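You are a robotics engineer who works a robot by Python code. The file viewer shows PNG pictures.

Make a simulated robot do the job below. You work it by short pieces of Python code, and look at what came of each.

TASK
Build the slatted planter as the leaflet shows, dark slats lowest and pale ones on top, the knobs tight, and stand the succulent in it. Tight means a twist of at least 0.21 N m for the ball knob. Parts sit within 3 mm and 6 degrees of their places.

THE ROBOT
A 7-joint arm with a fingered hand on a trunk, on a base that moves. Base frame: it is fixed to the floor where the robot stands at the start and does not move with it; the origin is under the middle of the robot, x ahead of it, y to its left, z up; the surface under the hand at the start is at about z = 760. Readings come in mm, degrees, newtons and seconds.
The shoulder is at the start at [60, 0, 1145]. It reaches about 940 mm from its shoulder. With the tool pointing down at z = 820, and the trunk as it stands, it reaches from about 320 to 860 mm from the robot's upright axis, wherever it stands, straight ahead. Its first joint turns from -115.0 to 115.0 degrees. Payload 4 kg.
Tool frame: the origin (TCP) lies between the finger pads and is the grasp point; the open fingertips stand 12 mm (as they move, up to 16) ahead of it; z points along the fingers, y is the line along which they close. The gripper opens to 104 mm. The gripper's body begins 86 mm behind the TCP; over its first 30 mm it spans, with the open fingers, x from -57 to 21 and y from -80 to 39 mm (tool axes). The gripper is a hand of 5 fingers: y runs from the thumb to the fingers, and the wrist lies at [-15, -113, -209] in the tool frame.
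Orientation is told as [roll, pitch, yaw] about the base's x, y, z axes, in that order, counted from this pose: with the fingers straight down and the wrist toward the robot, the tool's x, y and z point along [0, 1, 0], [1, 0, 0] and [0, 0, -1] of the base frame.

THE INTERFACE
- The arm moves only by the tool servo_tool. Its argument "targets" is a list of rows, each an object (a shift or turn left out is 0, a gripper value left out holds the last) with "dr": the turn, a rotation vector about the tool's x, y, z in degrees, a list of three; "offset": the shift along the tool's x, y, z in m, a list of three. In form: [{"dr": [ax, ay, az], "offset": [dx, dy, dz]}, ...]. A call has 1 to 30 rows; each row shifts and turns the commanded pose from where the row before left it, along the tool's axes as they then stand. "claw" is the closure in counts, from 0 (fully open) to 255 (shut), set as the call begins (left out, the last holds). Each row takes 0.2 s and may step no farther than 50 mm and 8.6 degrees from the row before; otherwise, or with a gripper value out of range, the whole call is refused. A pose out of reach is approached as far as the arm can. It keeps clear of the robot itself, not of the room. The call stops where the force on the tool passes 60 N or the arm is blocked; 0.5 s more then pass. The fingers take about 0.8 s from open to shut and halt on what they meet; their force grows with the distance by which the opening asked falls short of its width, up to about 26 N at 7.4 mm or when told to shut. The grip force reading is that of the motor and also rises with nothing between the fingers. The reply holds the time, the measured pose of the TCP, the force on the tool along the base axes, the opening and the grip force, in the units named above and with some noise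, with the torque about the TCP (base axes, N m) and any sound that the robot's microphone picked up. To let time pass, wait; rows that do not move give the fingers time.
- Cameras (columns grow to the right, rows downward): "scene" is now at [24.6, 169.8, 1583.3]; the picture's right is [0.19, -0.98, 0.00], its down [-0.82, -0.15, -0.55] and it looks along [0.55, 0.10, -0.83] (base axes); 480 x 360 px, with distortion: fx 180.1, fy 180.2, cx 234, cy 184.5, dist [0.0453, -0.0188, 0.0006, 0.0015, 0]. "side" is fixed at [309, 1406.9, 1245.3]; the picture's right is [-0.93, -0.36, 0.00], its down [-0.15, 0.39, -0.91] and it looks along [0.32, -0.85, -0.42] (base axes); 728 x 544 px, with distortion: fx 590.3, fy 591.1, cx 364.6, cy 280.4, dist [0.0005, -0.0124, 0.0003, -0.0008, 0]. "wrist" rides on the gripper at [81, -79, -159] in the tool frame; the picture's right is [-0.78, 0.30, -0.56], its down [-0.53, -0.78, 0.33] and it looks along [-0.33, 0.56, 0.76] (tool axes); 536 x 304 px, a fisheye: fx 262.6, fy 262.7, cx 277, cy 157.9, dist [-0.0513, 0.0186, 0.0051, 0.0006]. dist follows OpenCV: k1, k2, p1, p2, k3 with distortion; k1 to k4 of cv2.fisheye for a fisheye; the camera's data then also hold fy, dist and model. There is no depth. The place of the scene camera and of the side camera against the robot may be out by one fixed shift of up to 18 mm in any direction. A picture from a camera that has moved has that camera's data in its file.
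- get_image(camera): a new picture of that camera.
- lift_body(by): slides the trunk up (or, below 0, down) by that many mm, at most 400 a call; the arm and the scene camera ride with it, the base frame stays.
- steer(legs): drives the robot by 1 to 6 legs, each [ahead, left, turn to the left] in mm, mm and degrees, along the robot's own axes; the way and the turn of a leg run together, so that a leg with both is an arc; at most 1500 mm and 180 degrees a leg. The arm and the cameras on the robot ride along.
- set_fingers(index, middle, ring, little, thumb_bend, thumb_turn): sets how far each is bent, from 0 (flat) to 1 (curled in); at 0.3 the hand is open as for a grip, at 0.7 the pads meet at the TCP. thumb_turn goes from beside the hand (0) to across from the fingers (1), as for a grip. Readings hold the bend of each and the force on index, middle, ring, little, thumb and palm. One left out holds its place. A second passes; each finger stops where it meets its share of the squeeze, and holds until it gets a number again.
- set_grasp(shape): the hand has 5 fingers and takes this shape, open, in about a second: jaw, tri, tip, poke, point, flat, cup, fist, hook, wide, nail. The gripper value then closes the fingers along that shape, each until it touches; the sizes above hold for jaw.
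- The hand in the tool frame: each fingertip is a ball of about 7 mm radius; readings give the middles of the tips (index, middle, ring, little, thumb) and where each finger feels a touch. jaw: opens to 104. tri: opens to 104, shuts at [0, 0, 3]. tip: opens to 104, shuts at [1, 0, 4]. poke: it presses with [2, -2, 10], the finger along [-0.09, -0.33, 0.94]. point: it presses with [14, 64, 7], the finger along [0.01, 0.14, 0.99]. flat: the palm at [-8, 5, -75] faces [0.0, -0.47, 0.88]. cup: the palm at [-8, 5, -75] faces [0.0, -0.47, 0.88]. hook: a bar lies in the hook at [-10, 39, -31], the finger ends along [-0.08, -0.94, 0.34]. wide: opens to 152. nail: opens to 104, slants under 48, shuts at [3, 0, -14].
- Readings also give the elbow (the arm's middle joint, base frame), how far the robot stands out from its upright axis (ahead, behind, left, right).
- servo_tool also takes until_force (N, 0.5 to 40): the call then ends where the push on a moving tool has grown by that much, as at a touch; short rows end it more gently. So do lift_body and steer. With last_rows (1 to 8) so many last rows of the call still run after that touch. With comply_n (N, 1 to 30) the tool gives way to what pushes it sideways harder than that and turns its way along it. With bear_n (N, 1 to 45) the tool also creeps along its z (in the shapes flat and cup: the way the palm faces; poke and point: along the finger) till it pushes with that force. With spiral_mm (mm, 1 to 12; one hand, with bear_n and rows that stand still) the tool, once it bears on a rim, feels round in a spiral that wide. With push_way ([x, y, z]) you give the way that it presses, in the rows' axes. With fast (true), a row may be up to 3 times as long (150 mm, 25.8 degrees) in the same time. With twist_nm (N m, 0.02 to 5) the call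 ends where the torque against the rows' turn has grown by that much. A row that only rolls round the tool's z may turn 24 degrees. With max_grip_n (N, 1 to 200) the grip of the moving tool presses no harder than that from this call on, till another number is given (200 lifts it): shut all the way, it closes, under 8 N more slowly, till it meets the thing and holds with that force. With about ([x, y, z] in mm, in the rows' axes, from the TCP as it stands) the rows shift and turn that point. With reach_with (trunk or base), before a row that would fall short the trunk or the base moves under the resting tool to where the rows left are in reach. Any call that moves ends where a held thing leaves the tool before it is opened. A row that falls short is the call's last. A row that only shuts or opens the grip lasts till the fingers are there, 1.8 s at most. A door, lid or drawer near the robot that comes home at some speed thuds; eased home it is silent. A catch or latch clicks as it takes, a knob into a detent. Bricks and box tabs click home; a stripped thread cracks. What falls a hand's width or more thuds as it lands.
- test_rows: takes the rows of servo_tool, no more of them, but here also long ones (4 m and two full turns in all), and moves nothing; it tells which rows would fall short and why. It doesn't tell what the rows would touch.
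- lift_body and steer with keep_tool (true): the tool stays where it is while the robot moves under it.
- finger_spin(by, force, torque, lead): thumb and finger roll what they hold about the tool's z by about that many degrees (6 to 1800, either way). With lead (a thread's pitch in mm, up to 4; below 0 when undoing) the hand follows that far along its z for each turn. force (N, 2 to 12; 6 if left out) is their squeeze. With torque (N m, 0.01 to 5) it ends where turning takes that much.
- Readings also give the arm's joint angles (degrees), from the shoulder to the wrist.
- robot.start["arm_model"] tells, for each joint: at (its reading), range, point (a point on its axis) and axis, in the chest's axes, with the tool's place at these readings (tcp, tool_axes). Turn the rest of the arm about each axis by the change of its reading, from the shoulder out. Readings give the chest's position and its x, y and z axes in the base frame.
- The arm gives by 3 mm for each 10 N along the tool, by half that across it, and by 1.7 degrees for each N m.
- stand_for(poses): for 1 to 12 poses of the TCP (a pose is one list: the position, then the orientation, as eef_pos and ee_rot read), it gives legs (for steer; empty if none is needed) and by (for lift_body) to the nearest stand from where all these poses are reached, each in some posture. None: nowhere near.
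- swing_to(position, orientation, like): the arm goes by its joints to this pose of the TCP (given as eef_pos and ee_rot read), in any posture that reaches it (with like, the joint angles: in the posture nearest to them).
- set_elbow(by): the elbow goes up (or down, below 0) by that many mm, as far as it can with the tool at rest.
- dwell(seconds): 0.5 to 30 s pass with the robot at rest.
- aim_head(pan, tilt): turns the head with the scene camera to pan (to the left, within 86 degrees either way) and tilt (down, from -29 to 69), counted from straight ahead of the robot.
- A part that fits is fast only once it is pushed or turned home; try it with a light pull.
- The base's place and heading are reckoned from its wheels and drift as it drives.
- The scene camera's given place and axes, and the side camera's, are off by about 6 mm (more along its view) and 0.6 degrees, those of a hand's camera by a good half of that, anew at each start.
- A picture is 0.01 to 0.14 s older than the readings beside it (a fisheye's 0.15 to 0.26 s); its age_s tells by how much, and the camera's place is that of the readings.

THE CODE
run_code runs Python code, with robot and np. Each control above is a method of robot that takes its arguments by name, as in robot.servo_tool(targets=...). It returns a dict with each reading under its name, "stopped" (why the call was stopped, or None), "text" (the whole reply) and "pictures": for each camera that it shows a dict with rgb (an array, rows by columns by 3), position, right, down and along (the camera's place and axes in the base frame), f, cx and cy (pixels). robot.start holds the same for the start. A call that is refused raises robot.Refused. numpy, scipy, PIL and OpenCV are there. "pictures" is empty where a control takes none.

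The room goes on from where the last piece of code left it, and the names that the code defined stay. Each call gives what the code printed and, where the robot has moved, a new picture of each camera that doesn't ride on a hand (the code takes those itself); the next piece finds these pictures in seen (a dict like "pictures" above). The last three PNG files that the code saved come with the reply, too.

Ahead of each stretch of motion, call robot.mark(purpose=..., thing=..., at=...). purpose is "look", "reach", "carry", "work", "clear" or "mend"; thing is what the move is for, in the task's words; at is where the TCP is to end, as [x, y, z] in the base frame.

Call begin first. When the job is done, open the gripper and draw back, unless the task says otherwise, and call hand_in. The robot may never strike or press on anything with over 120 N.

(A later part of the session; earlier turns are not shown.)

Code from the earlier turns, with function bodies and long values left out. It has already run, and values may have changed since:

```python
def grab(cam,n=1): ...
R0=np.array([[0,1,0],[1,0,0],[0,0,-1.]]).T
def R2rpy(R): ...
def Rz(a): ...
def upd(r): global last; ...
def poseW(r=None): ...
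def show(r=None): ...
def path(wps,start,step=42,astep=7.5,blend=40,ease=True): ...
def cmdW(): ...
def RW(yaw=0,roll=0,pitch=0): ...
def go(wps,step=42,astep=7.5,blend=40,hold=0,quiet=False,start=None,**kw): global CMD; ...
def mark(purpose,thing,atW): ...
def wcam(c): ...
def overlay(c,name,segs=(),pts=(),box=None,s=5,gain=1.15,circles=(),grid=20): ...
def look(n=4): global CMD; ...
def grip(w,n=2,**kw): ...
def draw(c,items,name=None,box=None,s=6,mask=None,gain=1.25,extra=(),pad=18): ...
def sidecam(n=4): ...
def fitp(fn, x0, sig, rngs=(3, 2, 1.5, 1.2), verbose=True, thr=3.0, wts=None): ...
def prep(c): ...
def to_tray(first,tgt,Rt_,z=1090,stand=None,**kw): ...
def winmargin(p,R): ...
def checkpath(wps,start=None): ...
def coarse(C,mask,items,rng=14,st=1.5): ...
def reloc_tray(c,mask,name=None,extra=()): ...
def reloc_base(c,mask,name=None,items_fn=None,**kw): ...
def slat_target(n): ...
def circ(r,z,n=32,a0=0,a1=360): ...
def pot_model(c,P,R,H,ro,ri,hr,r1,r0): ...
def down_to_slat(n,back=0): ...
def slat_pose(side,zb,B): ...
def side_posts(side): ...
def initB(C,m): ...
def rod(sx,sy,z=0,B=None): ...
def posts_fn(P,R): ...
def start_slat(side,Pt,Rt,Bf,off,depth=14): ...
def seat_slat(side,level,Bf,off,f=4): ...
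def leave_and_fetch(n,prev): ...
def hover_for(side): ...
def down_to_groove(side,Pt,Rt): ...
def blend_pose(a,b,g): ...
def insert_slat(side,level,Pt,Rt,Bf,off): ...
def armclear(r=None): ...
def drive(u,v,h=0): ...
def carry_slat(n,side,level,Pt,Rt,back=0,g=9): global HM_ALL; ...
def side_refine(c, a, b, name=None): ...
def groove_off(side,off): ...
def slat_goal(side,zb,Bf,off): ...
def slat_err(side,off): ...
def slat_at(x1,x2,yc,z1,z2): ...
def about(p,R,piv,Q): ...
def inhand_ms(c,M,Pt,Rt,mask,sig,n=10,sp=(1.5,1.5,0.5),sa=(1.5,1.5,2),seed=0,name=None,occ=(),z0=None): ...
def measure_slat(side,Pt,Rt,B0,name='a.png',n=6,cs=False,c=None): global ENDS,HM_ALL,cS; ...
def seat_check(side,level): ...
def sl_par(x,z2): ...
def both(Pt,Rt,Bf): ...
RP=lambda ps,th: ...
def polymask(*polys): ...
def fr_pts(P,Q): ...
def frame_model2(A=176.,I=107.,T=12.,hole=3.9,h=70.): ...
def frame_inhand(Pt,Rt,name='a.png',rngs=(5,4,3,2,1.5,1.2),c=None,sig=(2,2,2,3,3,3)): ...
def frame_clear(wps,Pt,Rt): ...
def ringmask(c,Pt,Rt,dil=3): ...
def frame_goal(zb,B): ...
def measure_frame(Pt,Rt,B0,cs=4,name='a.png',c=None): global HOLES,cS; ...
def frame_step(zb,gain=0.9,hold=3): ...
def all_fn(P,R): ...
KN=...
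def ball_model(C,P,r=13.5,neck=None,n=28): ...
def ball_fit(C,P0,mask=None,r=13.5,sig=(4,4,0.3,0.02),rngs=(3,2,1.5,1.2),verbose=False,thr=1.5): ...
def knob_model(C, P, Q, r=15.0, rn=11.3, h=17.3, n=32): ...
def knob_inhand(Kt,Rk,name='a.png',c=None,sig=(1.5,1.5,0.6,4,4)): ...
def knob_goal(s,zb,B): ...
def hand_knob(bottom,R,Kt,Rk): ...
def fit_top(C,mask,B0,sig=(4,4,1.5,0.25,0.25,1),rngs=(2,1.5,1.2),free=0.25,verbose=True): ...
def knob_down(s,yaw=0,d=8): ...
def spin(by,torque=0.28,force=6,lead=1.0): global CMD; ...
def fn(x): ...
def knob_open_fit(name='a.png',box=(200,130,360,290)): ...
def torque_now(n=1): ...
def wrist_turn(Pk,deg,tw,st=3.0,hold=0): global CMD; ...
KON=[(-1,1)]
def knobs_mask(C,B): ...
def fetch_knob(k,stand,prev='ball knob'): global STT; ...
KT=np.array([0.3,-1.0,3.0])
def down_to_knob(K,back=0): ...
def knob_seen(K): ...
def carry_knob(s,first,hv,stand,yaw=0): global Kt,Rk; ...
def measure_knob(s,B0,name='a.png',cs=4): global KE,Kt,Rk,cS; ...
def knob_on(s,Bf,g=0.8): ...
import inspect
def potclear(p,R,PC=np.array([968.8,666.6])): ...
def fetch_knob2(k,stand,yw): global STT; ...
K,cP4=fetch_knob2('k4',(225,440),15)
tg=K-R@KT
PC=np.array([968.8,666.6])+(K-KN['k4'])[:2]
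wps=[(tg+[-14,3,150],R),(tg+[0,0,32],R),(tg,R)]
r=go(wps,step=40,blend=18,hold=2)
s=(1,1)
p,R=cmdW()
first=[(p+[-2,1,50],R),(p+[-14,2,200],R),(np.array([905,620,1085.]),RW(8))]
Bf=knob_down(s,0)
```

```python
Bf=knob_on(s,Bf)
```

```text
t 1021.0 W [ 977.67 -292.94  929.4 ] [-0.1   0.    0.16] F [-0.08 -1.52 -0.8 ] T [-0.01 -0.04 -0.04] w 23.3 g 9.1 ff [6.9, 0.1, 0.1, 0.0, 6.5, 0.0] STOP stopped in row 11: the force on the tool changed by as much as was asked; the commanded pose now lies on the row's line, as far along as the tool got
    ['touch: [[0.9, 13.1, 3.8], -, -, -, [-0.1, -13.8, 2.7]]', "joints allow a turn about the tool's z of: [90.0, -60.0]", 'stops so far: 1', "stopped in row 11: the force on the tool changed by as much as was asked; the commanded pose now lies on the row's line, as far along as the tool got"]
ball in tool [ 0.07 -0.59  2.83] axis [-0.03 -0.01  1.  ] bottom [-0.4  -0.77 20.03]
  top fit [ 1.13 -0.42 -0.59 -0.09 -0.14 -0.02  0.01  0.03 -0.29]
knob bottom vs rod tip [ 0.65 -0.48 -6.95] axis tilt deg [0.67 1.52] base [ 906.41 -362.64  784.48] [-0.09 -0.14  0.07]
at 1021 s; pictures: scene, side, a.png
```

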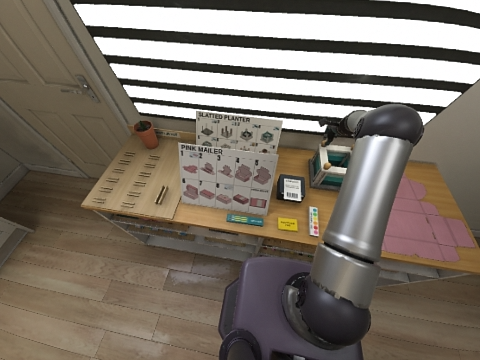

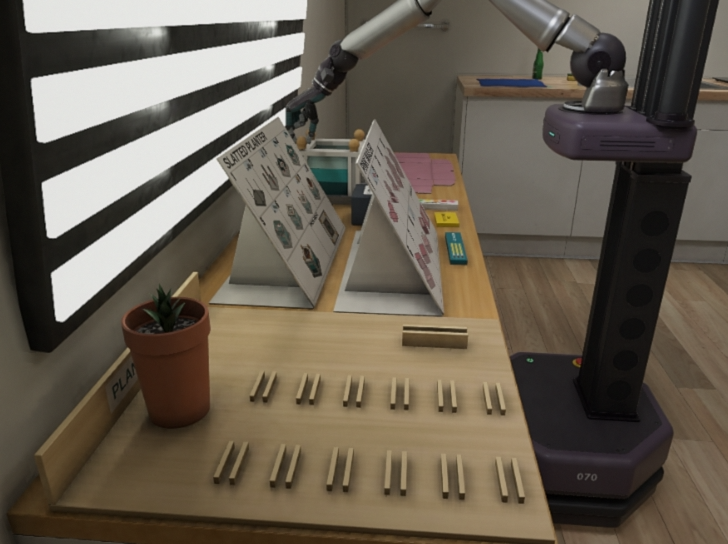

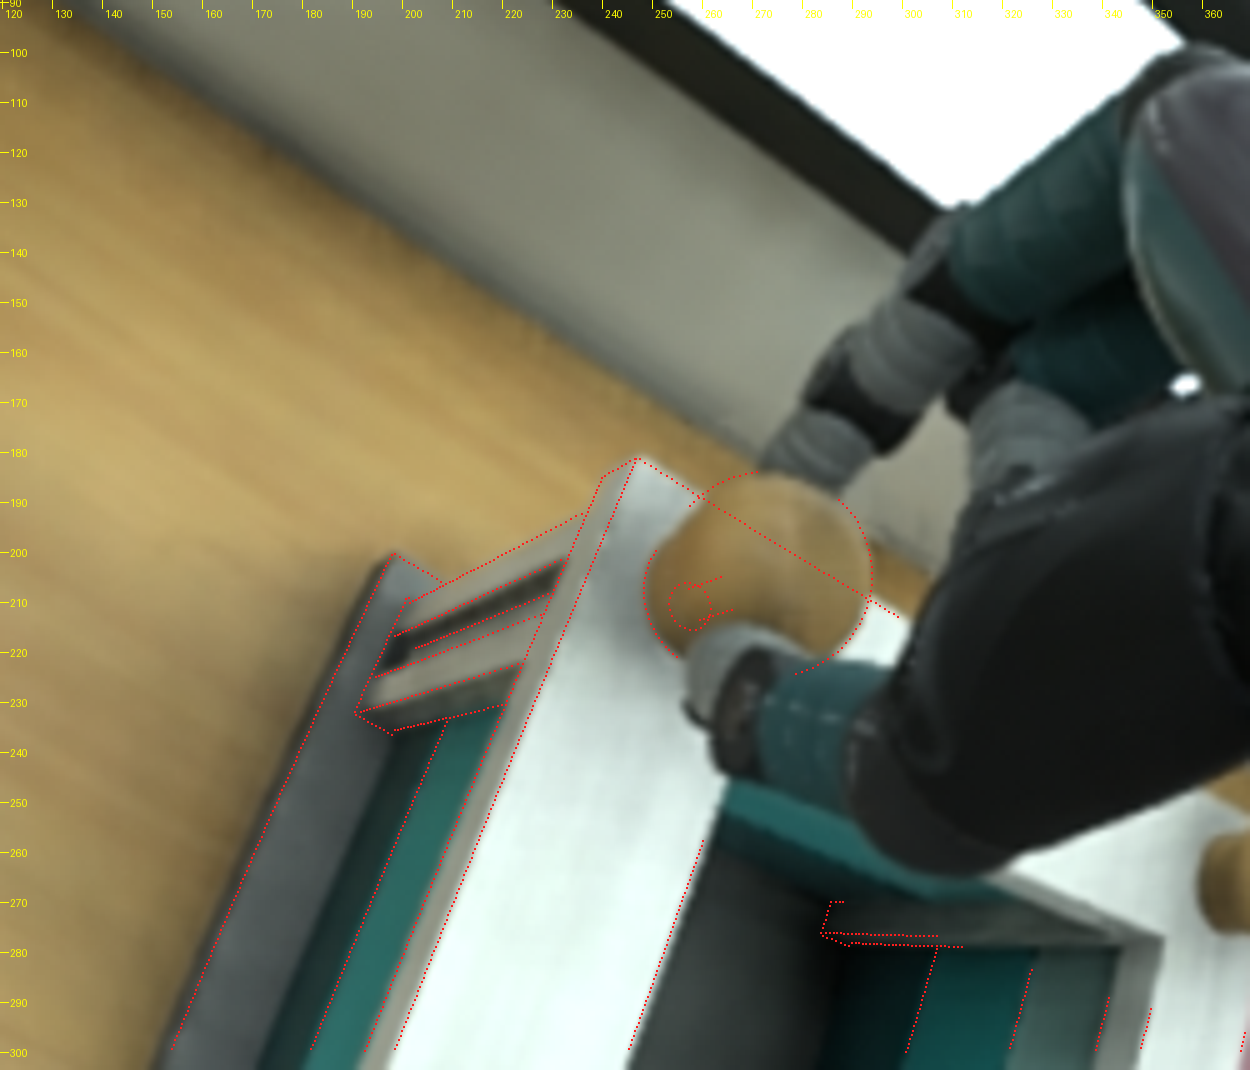

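```python
p,R=cmdW(); mark('work','ball knob',p+[0,0,-4.5])
r=robot.finger_spin(by=1080,force=6,lead=1.15)
t=r['text']; print(t[:200]); print(t[t.find('stops so far'):]); print(r['stopped'])
upd(r); CMD=None
print(poseW()[0], r['fingertips'])
Bf=measure_knob(s,Bf,cs=2)
```

```text
time_s: 1072.5
eef_pos: [1035.9, 159.4, 927.1]
ee_rot: [-0.1, 0.0, 26.3]
wrist_force: [-0.4, -0.5, 0.5]
ft_torque: [0.0, 0.05, -0.01]
width: 28.1
grasp_force: 0.1
shape: tip
bend: [0.61, 0.96, 0.97, 0
stops so far: 1
fingers rolled: 1084.0
strokes: 26
None
[ 976.45 -290.67  927.1 ] [[9.5, 18.9, 4.1], [-9.5, -1.8, -51.8], [-26.0, -4.7, -59.1], [-36.5, -7.0, -65.0], [-7.6, -21.6, 3.6]]
ball in tool [-0.54 -0.16  2.83] axis [-0.03 -0.01  1.  ] bottom [-1.11 -0.29 20.02]
  top fit [-0.25  1.09  2.02 -0.11 -0.13 -0.04  0.02  0.09 -0.29]
knob bottom vs rod tip [ 0.18 -0.14 -9.75] axis tilt deg [0.5  1.85] base [ 907.17 -362.55  786.49] [-0.11 -0.13  0.03]
at 1072 s; pictures: scene, side, a.png
```

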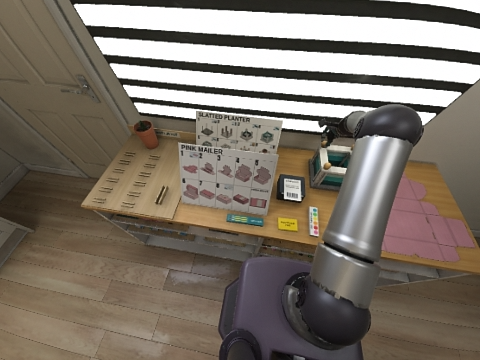

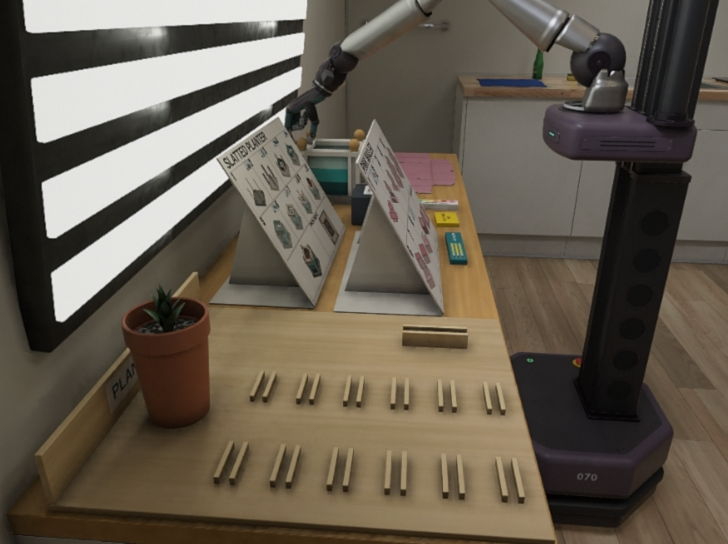

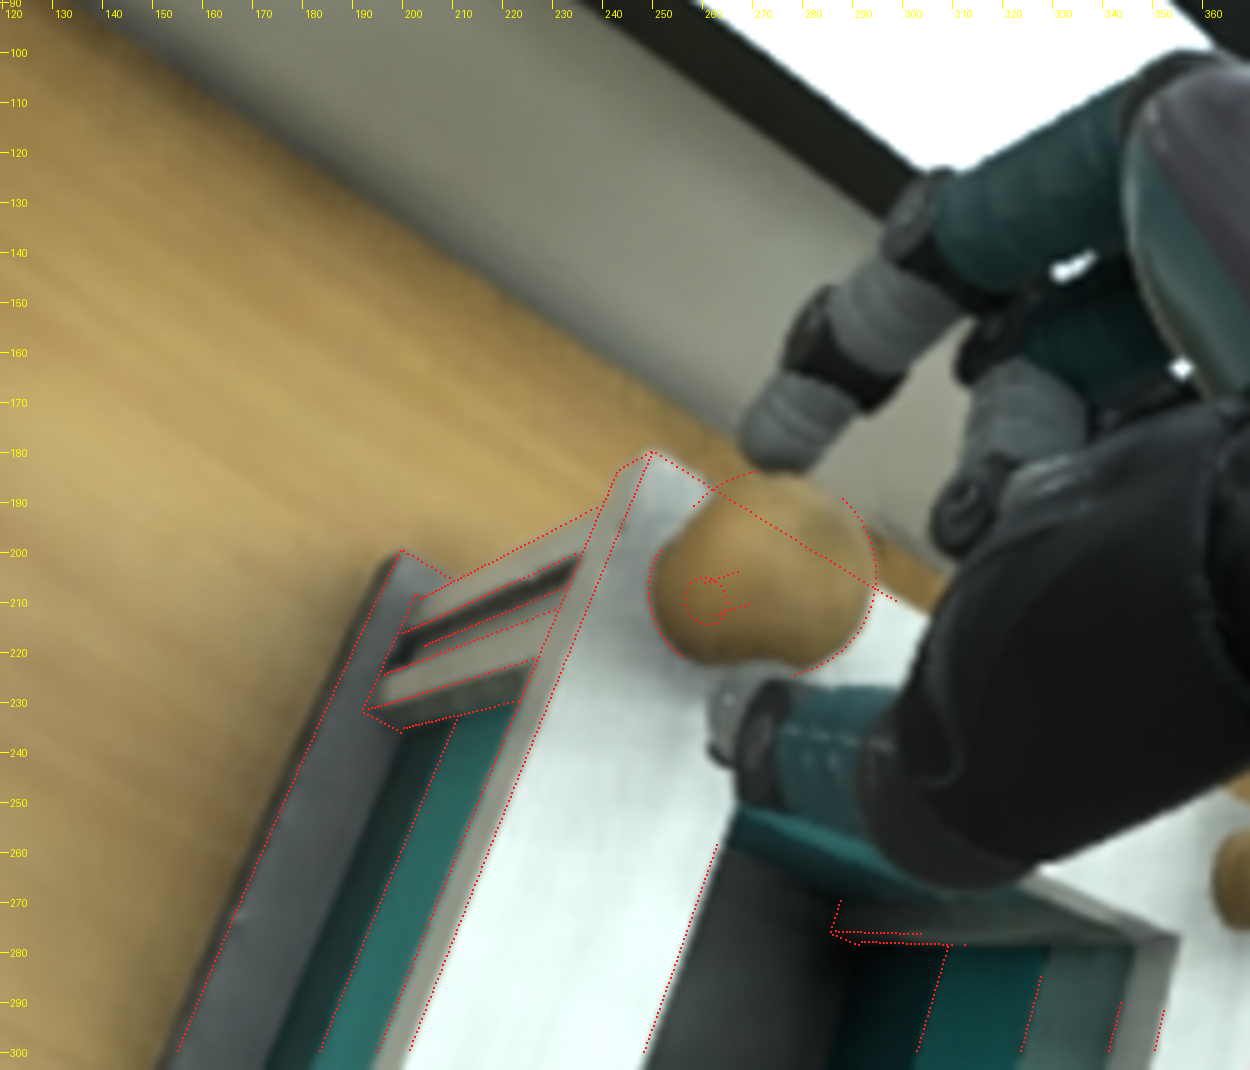

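```python
r=robot.finger_spin(by=440,force=6,lead=1.15)
t=r['text']; print(t[:200]); print(t[t.find('stops so far'):]); print(r['stopped'])
upd(r); CMD=None
print(poseW()[0], r['fingertips'])
Bf=measure_knob(s,Bf,cs=2)
Pk=rod(s[0],s[1],138.3,Bf); p,R=cmdW(); print('ball in tool now',R.T@(Pk-p))
```

```text
time_s: 1144.2
eef_pos: [1051.7, 159.3, 936.9]
ee_rot: [-0.1, 0.1, 63.7]
wrist_force: [1.0, 0.0, 0.8]
mean force: [2.62, 0.32, 1.74]
ft_torque: [-0.01, 0.01, -0.01]
width: 0.0
grasp_force: 11.5
shape:
stops so far: 1
fingers rolled: 381.0
strokes: 11
stopped: the grip shut on nothing
the grip shut on nothing
[ 990.59 -297.72  936.9 ] [[2.3, 0.0, 3.0], [-9.0, -3.2, -56.2], [-25.5, -4.8, -63.5], [-37.2, -5.7, -68.1], [-1.7, -8.3, 2.2]]
ball in tool [-0.34 -0.48  2.84] axis [-0.03 -0.01  1.  ] bottom [-0.91 -0.61 20.03]
  top fit [ 1.25  0.24 -1.75 -0.12  0.03  0.87  0.03  0.14  0.  ]
knob bottom vs rod tip [16.11 -8.26  1.41] axis tilt deg [-0.78  1.89] base [ 906.42 -362.31  784.74] [-0.12  0.03  0.9 ]
ball in tool now [15.34 -8.57 15.13]
at 1144 s; pictures: scene, side, a.png
```

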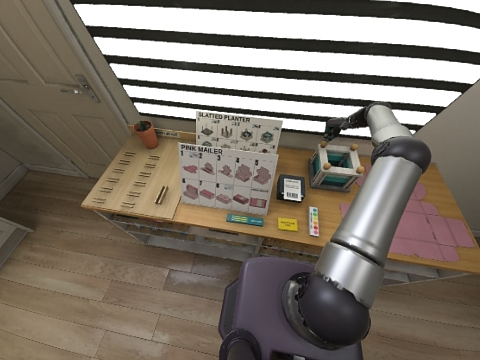

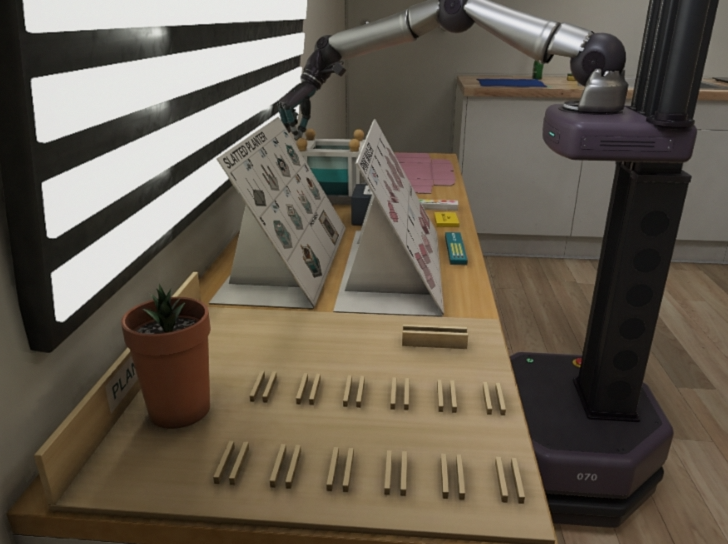

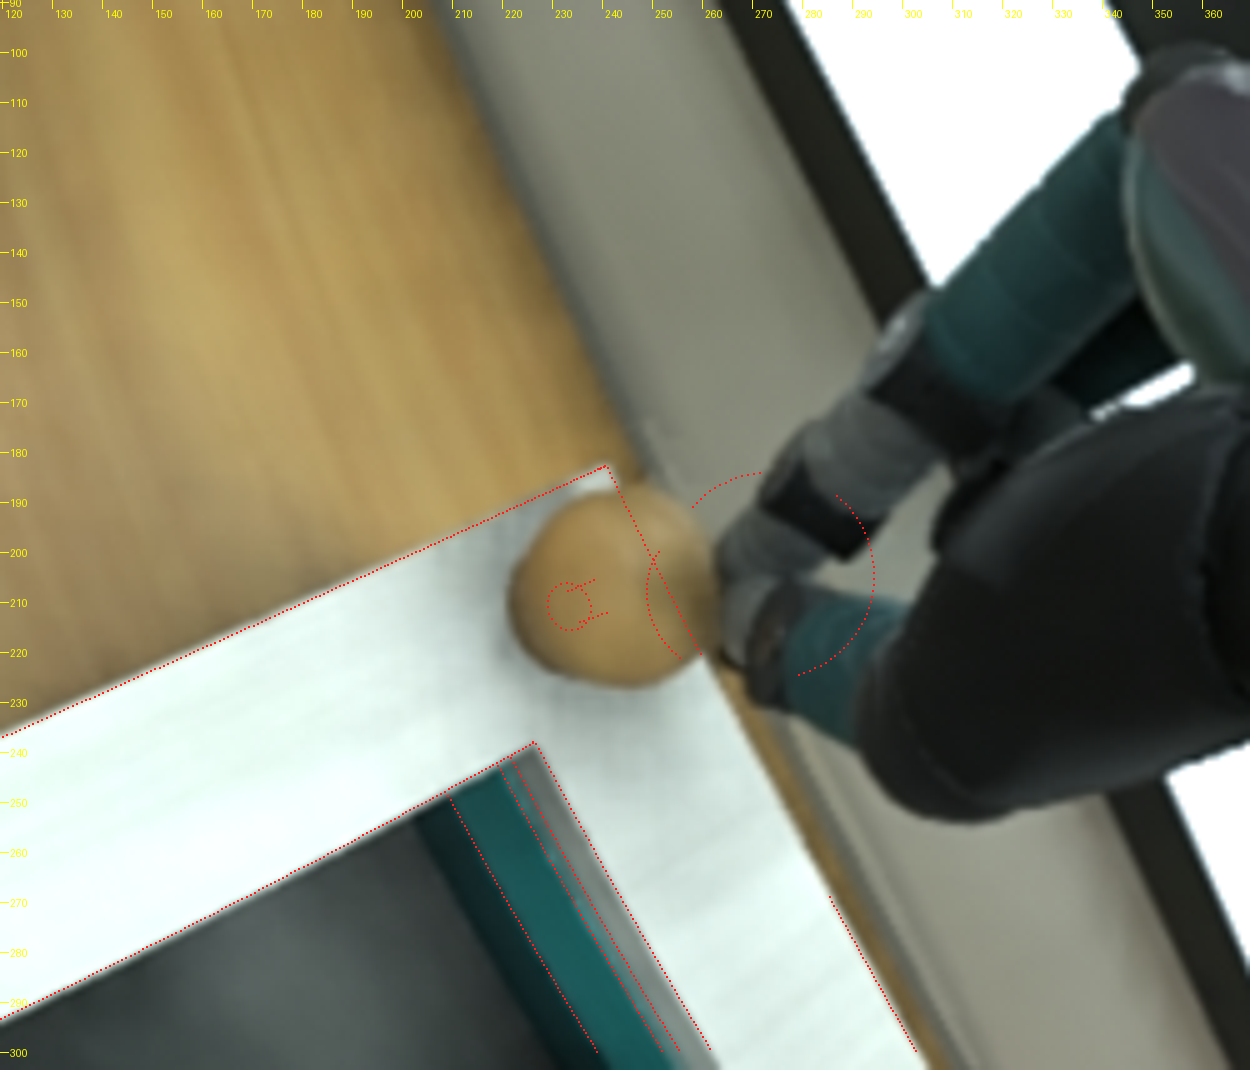

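```python
print(t)
p,R=cmdW(); print(p,R2rpy(R),winmargin(p,R))
tips=np.array(r['fingertips']); print([round(np.linalg.norm(p+R@q-Pk)-15-7,1) for q in tips])
```

```text
time_s: 1144.2
eef_pos: [1051.7, 159.3, 936.9]
ee_rot: [-0.1, 0.1, 63.7]
wrist_force: [1.0, 0.0, 0.8]
mean force: [2.62, 0.32, 1.74]
ft_torque: [-0.01, 0.01, -0.01]
width: 0.0
grasp_force: 11.5
shape: tip
bend: [0.71, 0.99, 1.0, 1.0, 0.68, 1.0]
finger forces: [0.1, 0.1, 0.0, 0.0, 0.0, 0.1]
fingertips: [[2.3, 0.0, 3.0], [-9.0, -3.2, -56.2], [-25.5, -4.8, -63.5], [-37.2, -5.7, -68.1], [-1.7, -8.3, 2.2]]
joint angles: [23.7, 73.3, 15.9, 33.8, 19.7, 55.4, -68.8]
elbow: [684.7, -14.4, 1245.2]
trunk travel left (down, up): [-725.0, 265.0]
robot x, y, heading: [294.2, -48.4, 25.4]
stands out: [831.0, 276.0, 276.0, 284.0]
chest position: [296.1, -47.5, 1144.1]
chest axes: [[0.9032, 0.4293, -0.0023], [-0.4293, 0.9032, 0.0002], [0.0022, 0.0008, 1.0]]
head pan, tilt: [10.7, 56.2]
stops so far: 1
fingers rolled: 381.0
strokes: 11
stopped: the grip shut on nothing
[ 991.55 -297.77  938.01] [-0.17  0.17 37.68] 12.545126931728419
[np.float64(-2.2), np.float64(53.6), np.float64(66.7), np.float64(76.5), np.float64(-0.6)]
at 1144 s; pictures: none, as the robot has not moved
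```

```python
R=RW(10); tg=Pk-R@np.array([0.3,-1,3.0]); mark('mend','ball knob',tg)
r=grip(43,2,max_grip_n=9)
p0,Ra=cmdW(); a0=Ra.T@(Pk-p0); a1=np.array([0.3,-1,3.0]); y0=R2rpy(Ra)[2]
wps=[]
for f,g in ((0.25,0.45),(0.5,0.8),(0.75,1.0),(1,1)):
    Rf=RW(y0+(10-y0)*f); wps.append((Pk-Rf@(a0+(a1-a0)*g),Rf))
print(checkpath(wps))
r=go(wps,step=12,astep=7,blend=2,hold=2)
Kt=a1.copy(); Rk=R0.T
Bf=measure_knob(s,Bf,cs=2)
Pk=rod(s[0],s[1],138.3,Bf); p,R=cmdW(); print('ball in tool now',R.T@(Pk-p))
```

```text
t 1145.5 W [ 990.68 -297.77  936.9 ] [-0.1   0.1  37.56] F [1.11 1.13 0.4 ] T [ 0.    0.   -0.01] w 44.0 g 0.1 ff [0.0, 0.0, 0.0, 0.1, 0.0, 0.0] STOP None
    ['mean force: [0.28, 0.0, 0.29]', "joints allow a turn about the tool's z of: [120.0, -10.0]", 'stops so far: 1']
14.8
t 1147.2 W [ 976.57 -289.28  924.9 ] [ 0.   -0.2  10.06] F [-0.36 -0.05 -0.5 ] T [ 0.02  0.01 -0.01] w 44.0 g 0.0 ff [0.0, 0.1, 0.0, 0.0, 0.0, 0.1] STOP None
    ['mean force: [0.57, -0.39, 0.07]', "joints allow a turn about the tool's z of: [100.0, -50.0]", 'stops so far: 1']
ball in tool [-0.73 -0.15  2.98] axis [-0. -0.  1.] bottom [-0.75 -0.2  20.18]
  top fit [ 0.33 -0.22 -0.58 -0.25 -0.17 -0.08  0.09 -0.11 -0.32]
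knob bottom vs rod tip [  0.29  -0.37 -11.44] axis tilt deg [ 0.13 -0.32] base [ 907.75 -361.53  784.17] [-0.26 -0.17  0.82]
ball in tool now [-0.21 -0.4   2.44]
at 1147 s; pictures: scene, side, a.png
```

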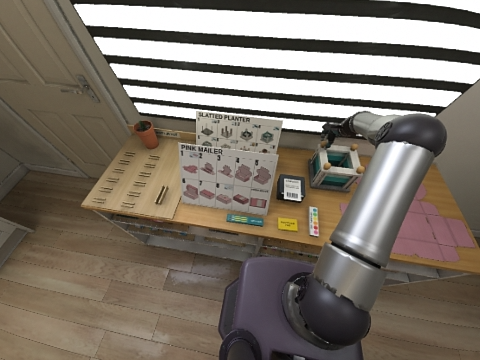

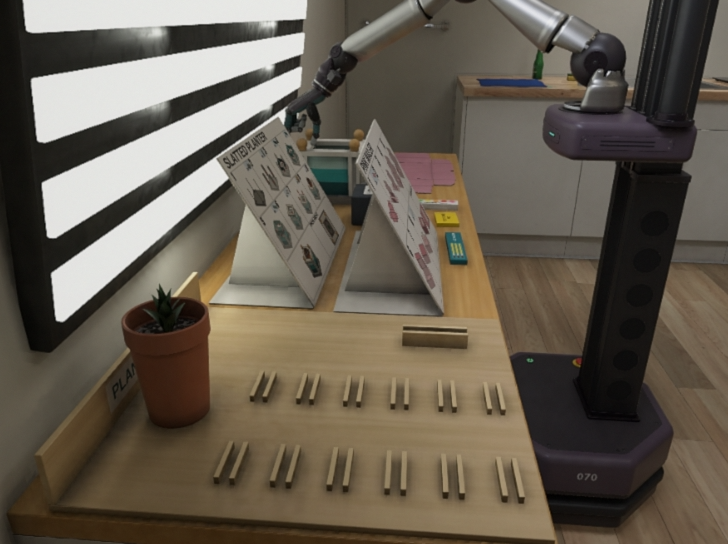

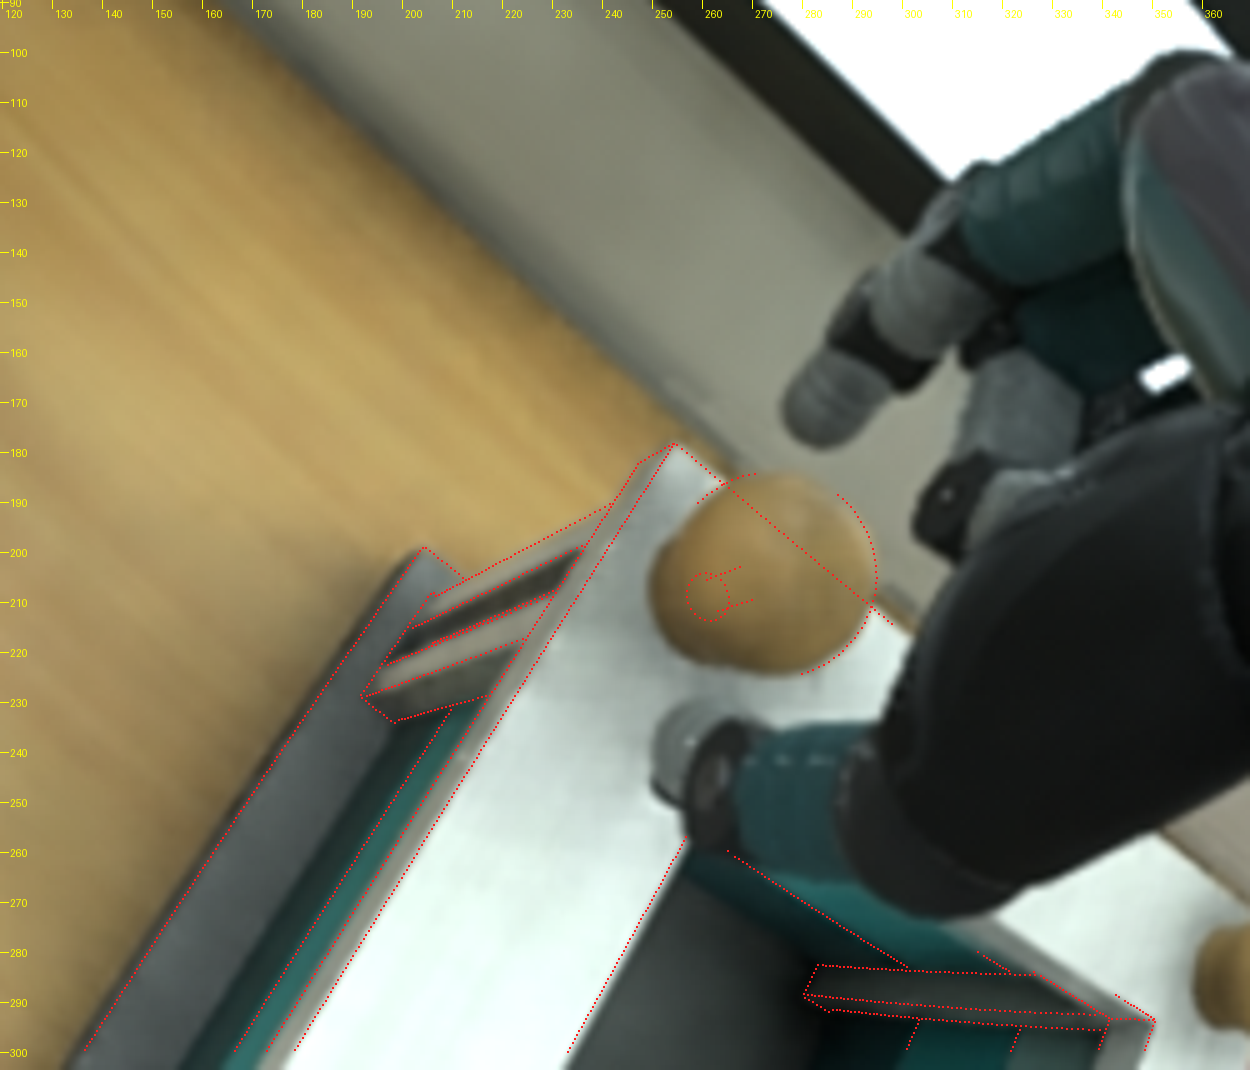

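```python
p,R=cmdW(); mark('work','ball knob',p)
r=grip(None,2,max_grip_n=200); print(r['fingertips'])
assert 18<r['width']<25 and abs(r['fingertips'][0][0])<4
r=wrist_turn(Pk,48,0.28,hold=1)
```

```text
t 1149.1 W [ 976.66 -289.33  925.4 ] [ 0.   -0.1  10.16] F [ 0.54 -0.26 -0.3 ] T [-0.01  0.    0.01] w 21.0 g 25.5 ff [23.4, 0.1, 0.0, 0.0, 24.0, 0.0] STOP None
    ['mean force: [0.0, 0.2, 0.18]', 'touch: [[0.0, 13.6, 3.5], -, -, -, [0.3, -13.7, 3.3]]', "joints allow a turn about the tool's z of: [100.0, -50.0]", 'stops so far: 1']
[[-0.3, 17.2, 4.1], [-9.2, -2.5, -52.7], [-25.6, -6.9, -61.2], [-36.4, -8.3, -65.8], [0.0, -19.3, 3.0]]
t 1153.0 W [ 976.97 -289.37  925.4 ] [  0.4   -0.2  -17.74] F [ 0.39  1.7  -0.2 ] T [ 0.03 -0.    0.28] w 19.8 g 25.9 ff [26.3, 0.0, 0.1, 0.1, 26.2, 0.0] STOP stopped in row 12: the torque grew by the amount asked; the commanded pose is now the measured one
    ['touch: [[0.8, 12.7, 4.7], -, -, -, [-1.9, -13.6, 3.3]]', "joints allow a turn about the tool's z of: [80.0, -70.0]", 'stops so far: 1', 'stopped in row 12: the torque grew by the amount asked; the commanded pose is now the measured one']
[[1.5, 17.3, 3.8], [-8.5, -1.8, -59.1], [-24.8, -4.6, -65.0], [-37.3, -4.3, -70.8], [-2.2, -18.1, 2.2]]
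at 1153 s; pictures: scene, side
```

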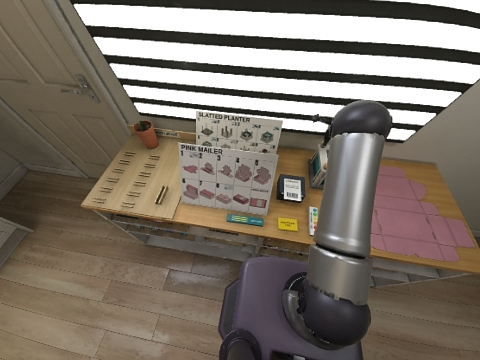

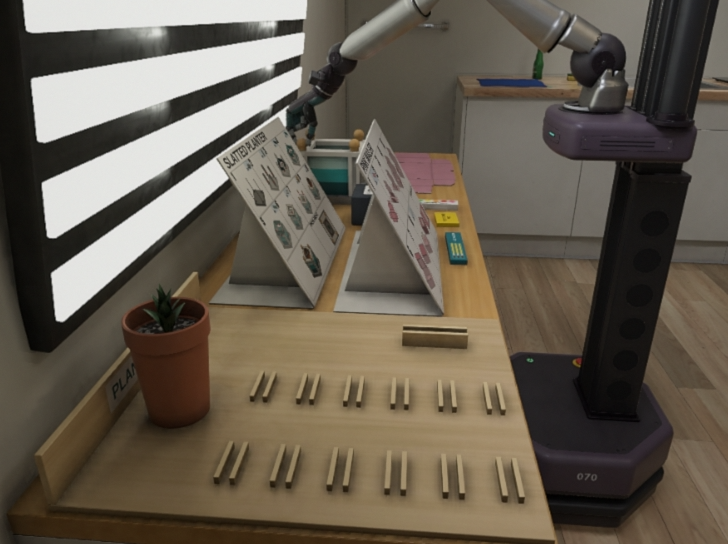

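```python
KON.append(s); BASE1=(np.array([907.2,-362.0,784.2]),Rz(0.8))
p,R=cmdW(); mark('clear','ball knob',[p[0],p[1],975]); grip(43,2,max_grip_n=20); p,R=cmdW()
mark('reach','succulent',[968.8,666.6,904]); yaw=R2rpy(R)[2]
first=[([p[0]-3,p[1],975],R),([900,-180,1082],RW(yaw*0.3))]; print(checkpath(first)); assert checkpath(first)>12
STT=(225,470)
r=to_tray(first,np.array([900,625]),RW(0),z=1085); assert not r['stopped']; armclear()
r=upd(robot.set_grasp(shape='wide')); show(r); print(r['fingertips'],r['bend'])
cH=look(10); C=prep(wcam(cH))
P0=np.array([968.8,666.6,770.4])
draw(C,[(pot_model(C,P0,np.eye(3),137.8,50,45.9,27.3,46.3,37.9),P0,np.eye(3))],'a.png',box=(0,0,536,304),s=2)
```

```text
t 1154.5 W [ 977.02 -289.06  925.5 ] [  0.4   -0.2  -18.04] F [ 0.27  0.32 -0.2 ] T [-0.01 -0.03  0.  ] w 44.2 g 0.1 ff [0.1, 0.0, 0.1, 0.1, 0.0, 0.0] STOP None
    ['mean force: [-0.08, 0.27, -0.09]', "joints allow a turn about the tool's z of: [80.0, -70.0]", 'stops so far: 1']
37.3
t 1157.1 W [ 893.49    3.57 1086.6 ] [-0.3  -0.    0.06] F [0.67 0.   0.2 ] T [-0.01  0.    0.01] w 44.2 g 0.0 ff [0.0, 0.1, 0.0, 0.0, 0.0, 0.1] STOP None
    ["joints allow a turn about the tool's z of: [100.0, -110.0]", 'stops so far: 1']
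leg [  1.9 620.5   0.7] rob [223.43 463.61   0.06]
t 1160.7 W [ 895.08  625.58 1084.2 ] [-0.2   0.1   0.66] F [ 0.22  0.23 -0.1 ] T [-0.02  0.03  0.02] w 44.2 g 0.1 ff [0.0, 0.1, 0.1, 0.1, 0.0, 0.0] STOP None
    ['stops so far: 1']
  elbow [ 453.62  578.11 1423.8 ] forearm axis to leaflets 364 377 joints [-33.5, 36.5, -26.5, 79.2, 10.9, 31.3, 8.5]
t 1162.1 W [ 894.93  627.77 1084.1 ] [-0.2   0.1   0.76] F [ 1.48 -0.62 -0.3 ] T [ 0.01 -0.02 -0.01] w 147.2 g 0.0 ff [0.0, 0.0, 0.0, 0.0, 0.0, 0.0] STOP None
    ['stops so far: 1']
[[5.9, 80.3, -13.0], [-11.4, 77.1, -10.0], [-28.2, 74.0, -11.2], [-47.1, 67.5, -27.1], [-0.7, -82.3, -12.9]] [0.16, 0.2, 0.2, 0.16, 0.0, 1.0]
at 1162 s; pictures: scene, side, a.png
```

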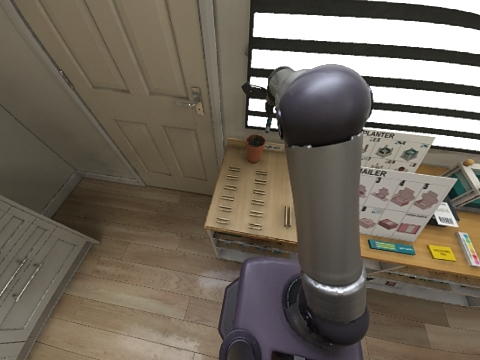

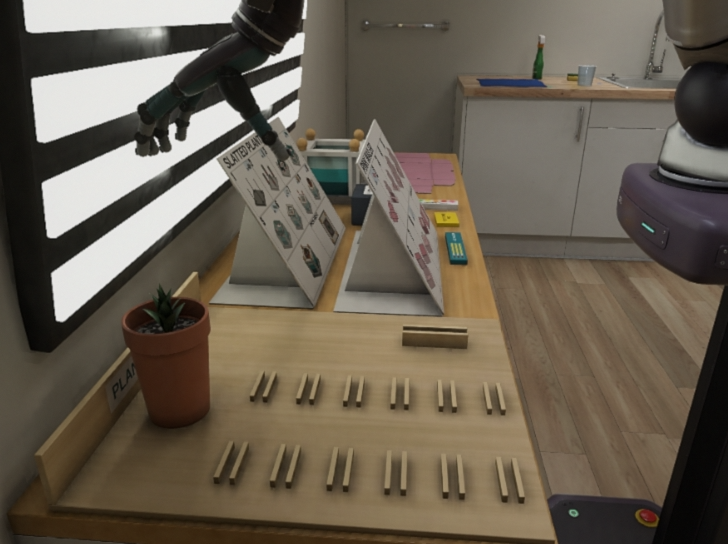

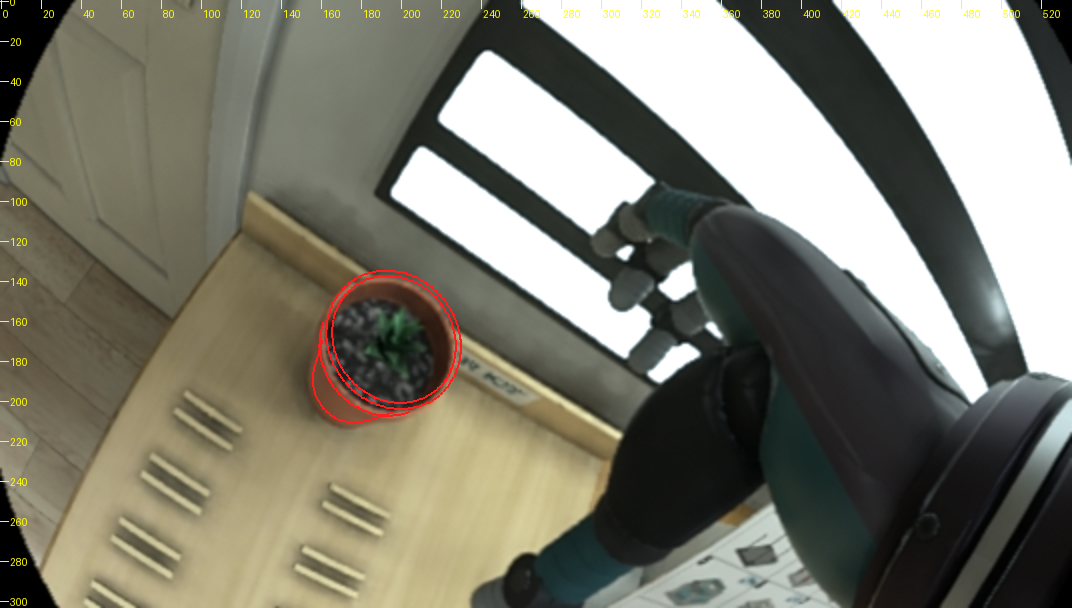

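```python
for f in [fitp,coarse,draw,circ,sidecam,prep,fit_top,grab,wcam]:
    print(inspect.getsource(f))
draw(C,[],'a.png',box=(145,125,245,220),s=10)
cs=sidecam(10); Cs=prep(cs) if 'sm' not in cs else cs
draw(Cs,[(pot_model(Cs,P0,np.eye(3),137.8,50,45.9,27.3,46.3,37.9),P0,np.eye(3))],'b.png',box=(100,270,240,440),s=6)
```

```text
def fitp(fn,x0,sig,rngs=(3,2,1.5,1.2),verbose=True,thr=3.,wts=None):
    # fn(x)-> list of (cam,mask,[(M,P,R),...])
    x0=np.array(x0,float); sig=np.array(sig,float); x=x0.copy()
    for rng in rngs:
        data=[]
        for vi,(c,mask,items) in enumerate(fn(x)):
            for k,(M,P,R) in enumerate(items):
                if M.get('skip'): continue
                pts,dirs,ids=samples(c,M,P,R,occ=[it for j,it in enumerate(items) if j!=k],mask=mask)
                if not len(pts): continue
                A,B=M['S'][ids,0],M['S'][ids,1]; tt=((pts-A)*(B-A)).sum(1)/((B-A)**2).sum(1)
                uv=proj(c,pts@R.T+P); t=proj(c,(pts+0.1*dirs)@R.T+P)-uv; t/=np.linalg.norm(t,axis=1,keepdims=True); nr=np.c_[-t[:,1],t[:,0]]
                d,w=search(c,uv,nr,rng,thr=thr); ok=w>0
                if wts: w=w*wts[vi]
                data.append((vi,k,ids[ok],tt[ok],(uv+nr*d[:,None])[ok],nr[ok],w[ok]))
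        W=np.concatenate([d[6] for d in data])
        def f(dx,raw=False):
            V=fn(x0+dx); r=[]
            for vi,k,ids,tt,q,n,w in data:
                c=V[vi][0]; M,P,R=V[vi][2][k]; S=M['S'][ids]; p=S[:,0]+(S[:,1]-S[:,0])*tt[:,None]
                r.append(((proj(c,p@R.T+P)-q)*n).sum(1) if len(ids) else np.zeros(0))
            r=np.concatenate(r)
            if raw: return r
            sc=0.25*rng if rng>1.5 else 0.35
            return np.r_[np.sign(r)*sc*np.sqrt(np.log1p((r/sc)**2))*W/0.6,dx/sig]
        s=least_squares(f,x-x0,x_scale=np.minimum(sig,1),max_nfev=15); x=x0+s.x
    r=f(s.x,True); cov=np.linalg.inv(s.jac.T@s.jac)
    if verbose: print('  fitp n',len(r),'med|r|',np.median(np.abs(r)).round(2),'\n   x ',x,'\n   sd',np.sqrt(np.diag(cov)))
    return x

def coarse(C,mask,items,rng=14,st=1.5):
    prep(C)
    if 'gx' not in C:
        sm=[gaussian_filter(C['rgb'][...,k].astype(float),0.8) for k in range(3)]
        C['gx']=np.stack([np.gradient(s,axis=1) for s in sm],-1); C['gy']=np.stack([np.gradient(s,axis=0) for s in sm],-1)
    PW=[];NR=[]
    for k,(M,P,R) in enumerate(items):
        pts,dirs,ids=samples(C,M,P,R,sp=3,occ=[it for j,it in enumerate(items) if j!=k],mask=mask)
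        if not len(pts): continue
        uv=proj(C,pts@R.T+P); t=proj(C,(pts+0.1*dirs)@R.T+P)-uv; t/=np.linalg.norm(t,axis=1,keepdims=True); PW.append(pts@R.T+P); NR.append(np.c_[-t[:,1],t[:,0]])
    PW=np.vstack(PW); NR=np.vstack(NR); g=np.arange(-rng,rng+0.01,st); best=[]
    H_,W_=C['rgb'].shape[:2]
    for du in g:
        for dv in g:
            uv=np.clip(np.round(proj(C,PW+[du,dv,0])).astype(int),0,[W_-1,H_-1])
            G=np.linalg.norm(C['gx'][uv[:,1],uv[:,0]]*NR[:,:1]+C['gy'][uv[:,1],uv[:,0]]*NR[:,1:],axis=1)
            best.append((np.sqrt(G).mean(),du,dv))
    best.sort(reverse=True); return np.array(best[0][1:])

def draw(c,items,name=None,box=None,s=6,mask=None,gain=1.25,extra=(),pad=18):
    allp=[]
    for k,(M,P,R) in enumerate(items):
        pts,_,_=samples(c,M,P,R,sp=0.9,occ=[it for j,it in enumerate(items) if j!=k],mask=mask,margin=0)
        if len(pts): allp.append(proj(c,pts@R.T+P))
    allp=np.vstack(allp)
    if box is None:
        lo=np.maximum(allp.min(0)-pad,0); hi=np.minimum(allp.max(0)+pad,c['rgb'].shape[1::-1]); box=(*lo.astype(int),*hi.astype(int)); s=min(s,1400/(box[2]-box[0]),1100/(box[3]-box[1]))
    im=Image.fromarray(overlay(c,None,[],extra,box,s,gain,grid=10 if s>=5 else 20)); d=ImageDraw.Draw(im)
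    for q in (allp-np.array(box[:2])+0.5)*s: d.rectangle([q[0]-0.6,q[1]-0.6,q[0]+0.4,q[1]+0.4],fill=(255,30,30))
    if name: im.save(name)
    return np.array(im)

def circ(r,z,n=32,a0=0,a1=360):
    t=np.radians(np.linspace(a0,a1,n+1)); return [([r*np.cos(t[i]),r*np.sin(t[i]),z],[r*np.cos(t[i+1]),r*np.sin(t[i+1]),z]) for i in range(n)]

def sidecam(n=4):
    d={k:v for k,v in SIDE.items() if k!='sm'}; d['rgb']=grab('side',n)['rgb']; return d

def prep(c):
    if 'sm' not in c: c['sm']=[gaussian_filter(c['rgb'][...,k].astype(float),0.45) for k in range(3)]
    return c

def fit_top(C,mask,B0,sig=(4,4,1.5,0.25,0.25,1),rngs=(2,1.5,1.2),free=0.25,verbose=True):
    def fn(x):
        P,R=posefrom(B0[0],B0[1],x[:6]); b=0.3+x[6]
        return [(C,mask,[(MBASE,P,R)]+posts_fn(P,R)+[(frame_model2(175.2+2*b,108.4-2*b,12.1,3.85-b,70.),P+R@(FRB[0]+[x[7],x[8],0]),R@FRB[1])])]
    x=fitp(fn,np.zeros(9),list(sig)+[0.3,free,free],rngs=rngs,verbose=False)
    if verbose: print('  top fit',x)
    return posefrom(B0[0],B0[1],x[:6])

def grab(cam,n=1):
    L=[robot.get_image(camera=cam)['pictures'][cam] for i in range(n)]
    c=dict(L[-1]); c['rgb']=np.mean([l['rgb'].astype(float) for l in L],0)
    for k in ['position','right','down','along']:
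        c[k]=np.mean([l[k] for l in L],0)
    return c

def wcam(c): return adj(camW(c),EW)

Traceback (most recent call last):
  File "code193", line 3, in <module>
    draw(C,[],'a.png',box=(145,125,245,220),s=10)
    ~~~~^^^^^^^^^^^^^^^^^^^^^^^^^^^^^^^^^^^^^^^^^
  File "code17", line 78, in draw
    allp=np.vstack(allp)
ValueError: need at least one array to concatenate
at 1162 s; pictures: none, as the robot has not moved
```

```python
overlay(C,'a.png',box=(145,125,245,220),s=10)
Cs=prep(sidecam(10))
draw(Cs,[(pot_model(Cs,P0,np.eye(3),137.8,50,45.9,27.3,46.3,37.9),P0,np.eye(3))],'b.png',box=(100,270,240,440),s=6)
```

```text
at 1162 s; pictures: a.png, b.png
```

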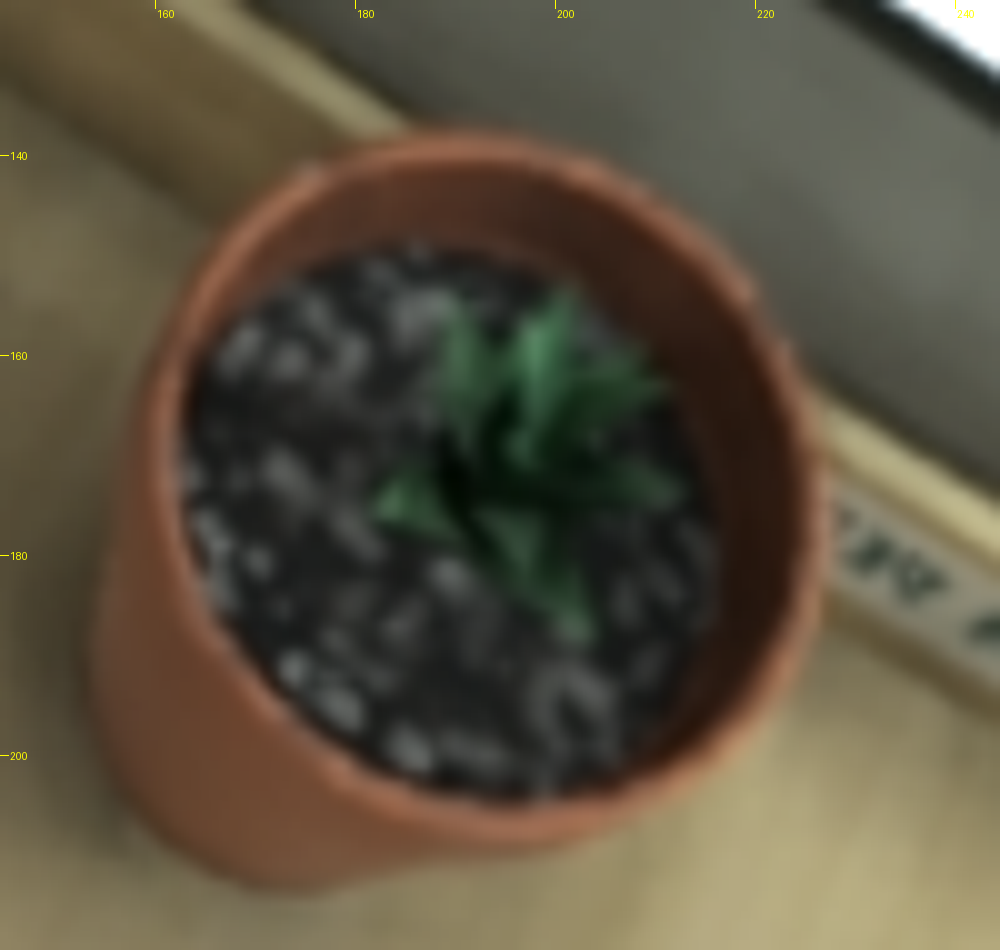

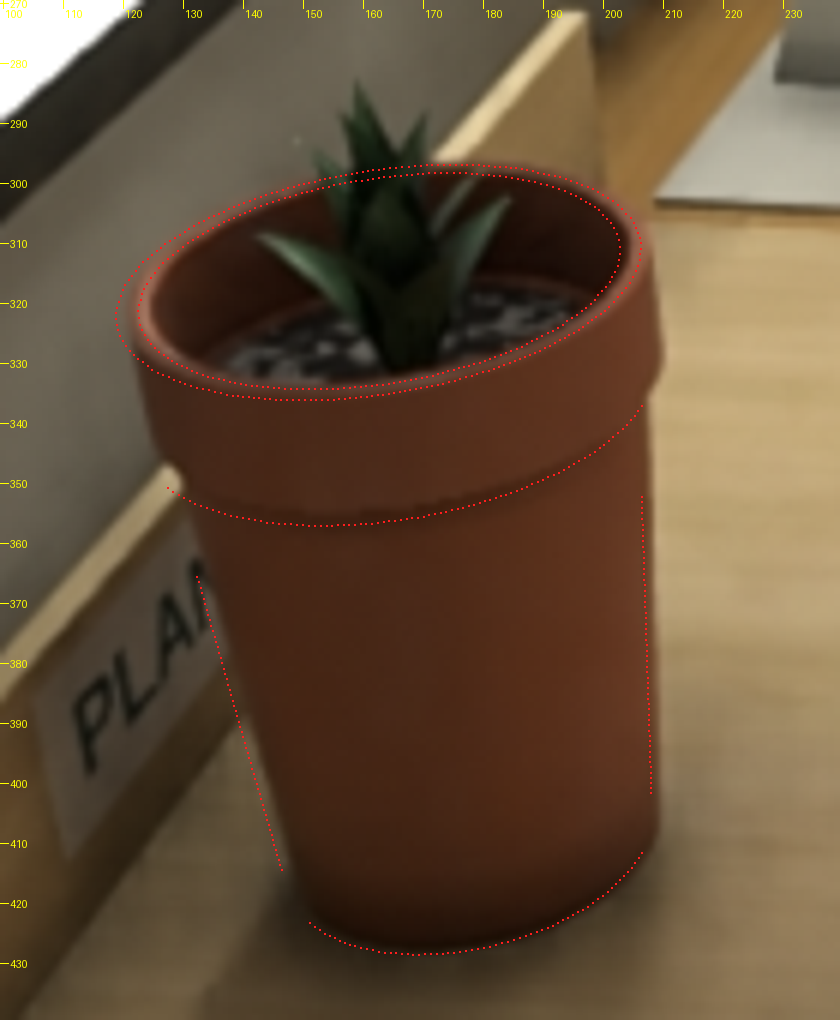

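```python
def pot_model2(c,P,R,H,ro,ri,hr,rb,r1,r0,band=True):
    cl=R.T@(c['position']-P); az=np.degrees(np.arctan2(cl[1],cl[0])); d=np.hypot(*cl[:2])
    def half(ra,rb_,za,zb):
        k=(rb_-ra)/(zb-za); rc=ra+k*(cl[2]-za); return np.degrees(np.arccos(np.clip(rc/d,-1,1)))
    hb=half(rb,ro,H-hr,H); hbody=half(r0,r1,0,H-hr)
    S=circ(ro,H-0.5,24,az+hb,az+360-hb)+circ(ri,H,32)+circ(r0,0.5,12,az-hbody*0.9,az+hbody*0.9)
    if band: S+=circ(rb,H-hr,12,az-hb*0.9,az+hb*0.9)
    k=(r1-r0)/(H-hr); zt=H-hr-(12 if band else 55)
    for s_ in(-1,1):
        a=np.radians(az+s_*hbody); e=np.array([np.cos(a),np.sin(a)]); S.append(([*(e*(r0+k*5)),5],[*(e*(r0+k*zt)),zt]))
        a=np.radians(az+s_*hb); e=np.array([np.cos(a),np.sin(a)]); S.append(([*(e*(rb+(ro-rb)*0.1)),H-hr*0.9],[*(e*(rb+(ro-rb)*0.9)),H-hr*0.1]))
    return dict(S=np.array(S,float),B=np.zeros((0,2,3)))
I3=np.eye(3)
d=coarse(C,None,[(pot_model2(C,P0,I3,137.8,50,45.9,27,49,46,38,False),P0,I3)],rng=12,st=1); print(d)
def fn(x):
    Pw=P0+[x[0],x[1],0]; Ps=P0+[x[2],x[3],x[11]]; g=x[4:11]
    return [(C,None,[(pot_model2(C,Pw,I3,*g,band=False),Pw,I3)]),(Cs,None,[(pot_model2(Cs,Ps,I3,*g),Ps,I3)])]
x=fitp(fn,[d[0],d[1],-2,0,137.5,49.8,46,26,49,46,38,0],[4,4,4,4,4,2,2,3,2,2,2,1],rngs=(2,1.5,1.2,1.0),thr=2)
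PG=x[4:11].copy(); PW=P0+[x[0],x[1],0]; print(PW,PG)
draw(C,fn(x)[0][2],'a.png',box=(145,125,245,220),s=10)
draw(Cs,fn(x)[1][2],'b.png',box=(100,270,240,440),s=6);
```

```text
[-8.  2.]
  fitp n 345 med|r| 0.16 
   x  [ -7.72   1.19  -1.57  -1.41 139.17  50.43  45.9   25.57  49.49  46.63  37.85  -1.06] 
   sd [0.22 0.17 0.51 1.06 0.37 0.26 0.11 0.49 0.38 0.24 0.21 0.77]
[961.08 667.79 770.4 ] [139.17  50.43  45.9   25.57  49.49  46.63  37.85]
at 1162 s; pictures: a.png, b.png
```

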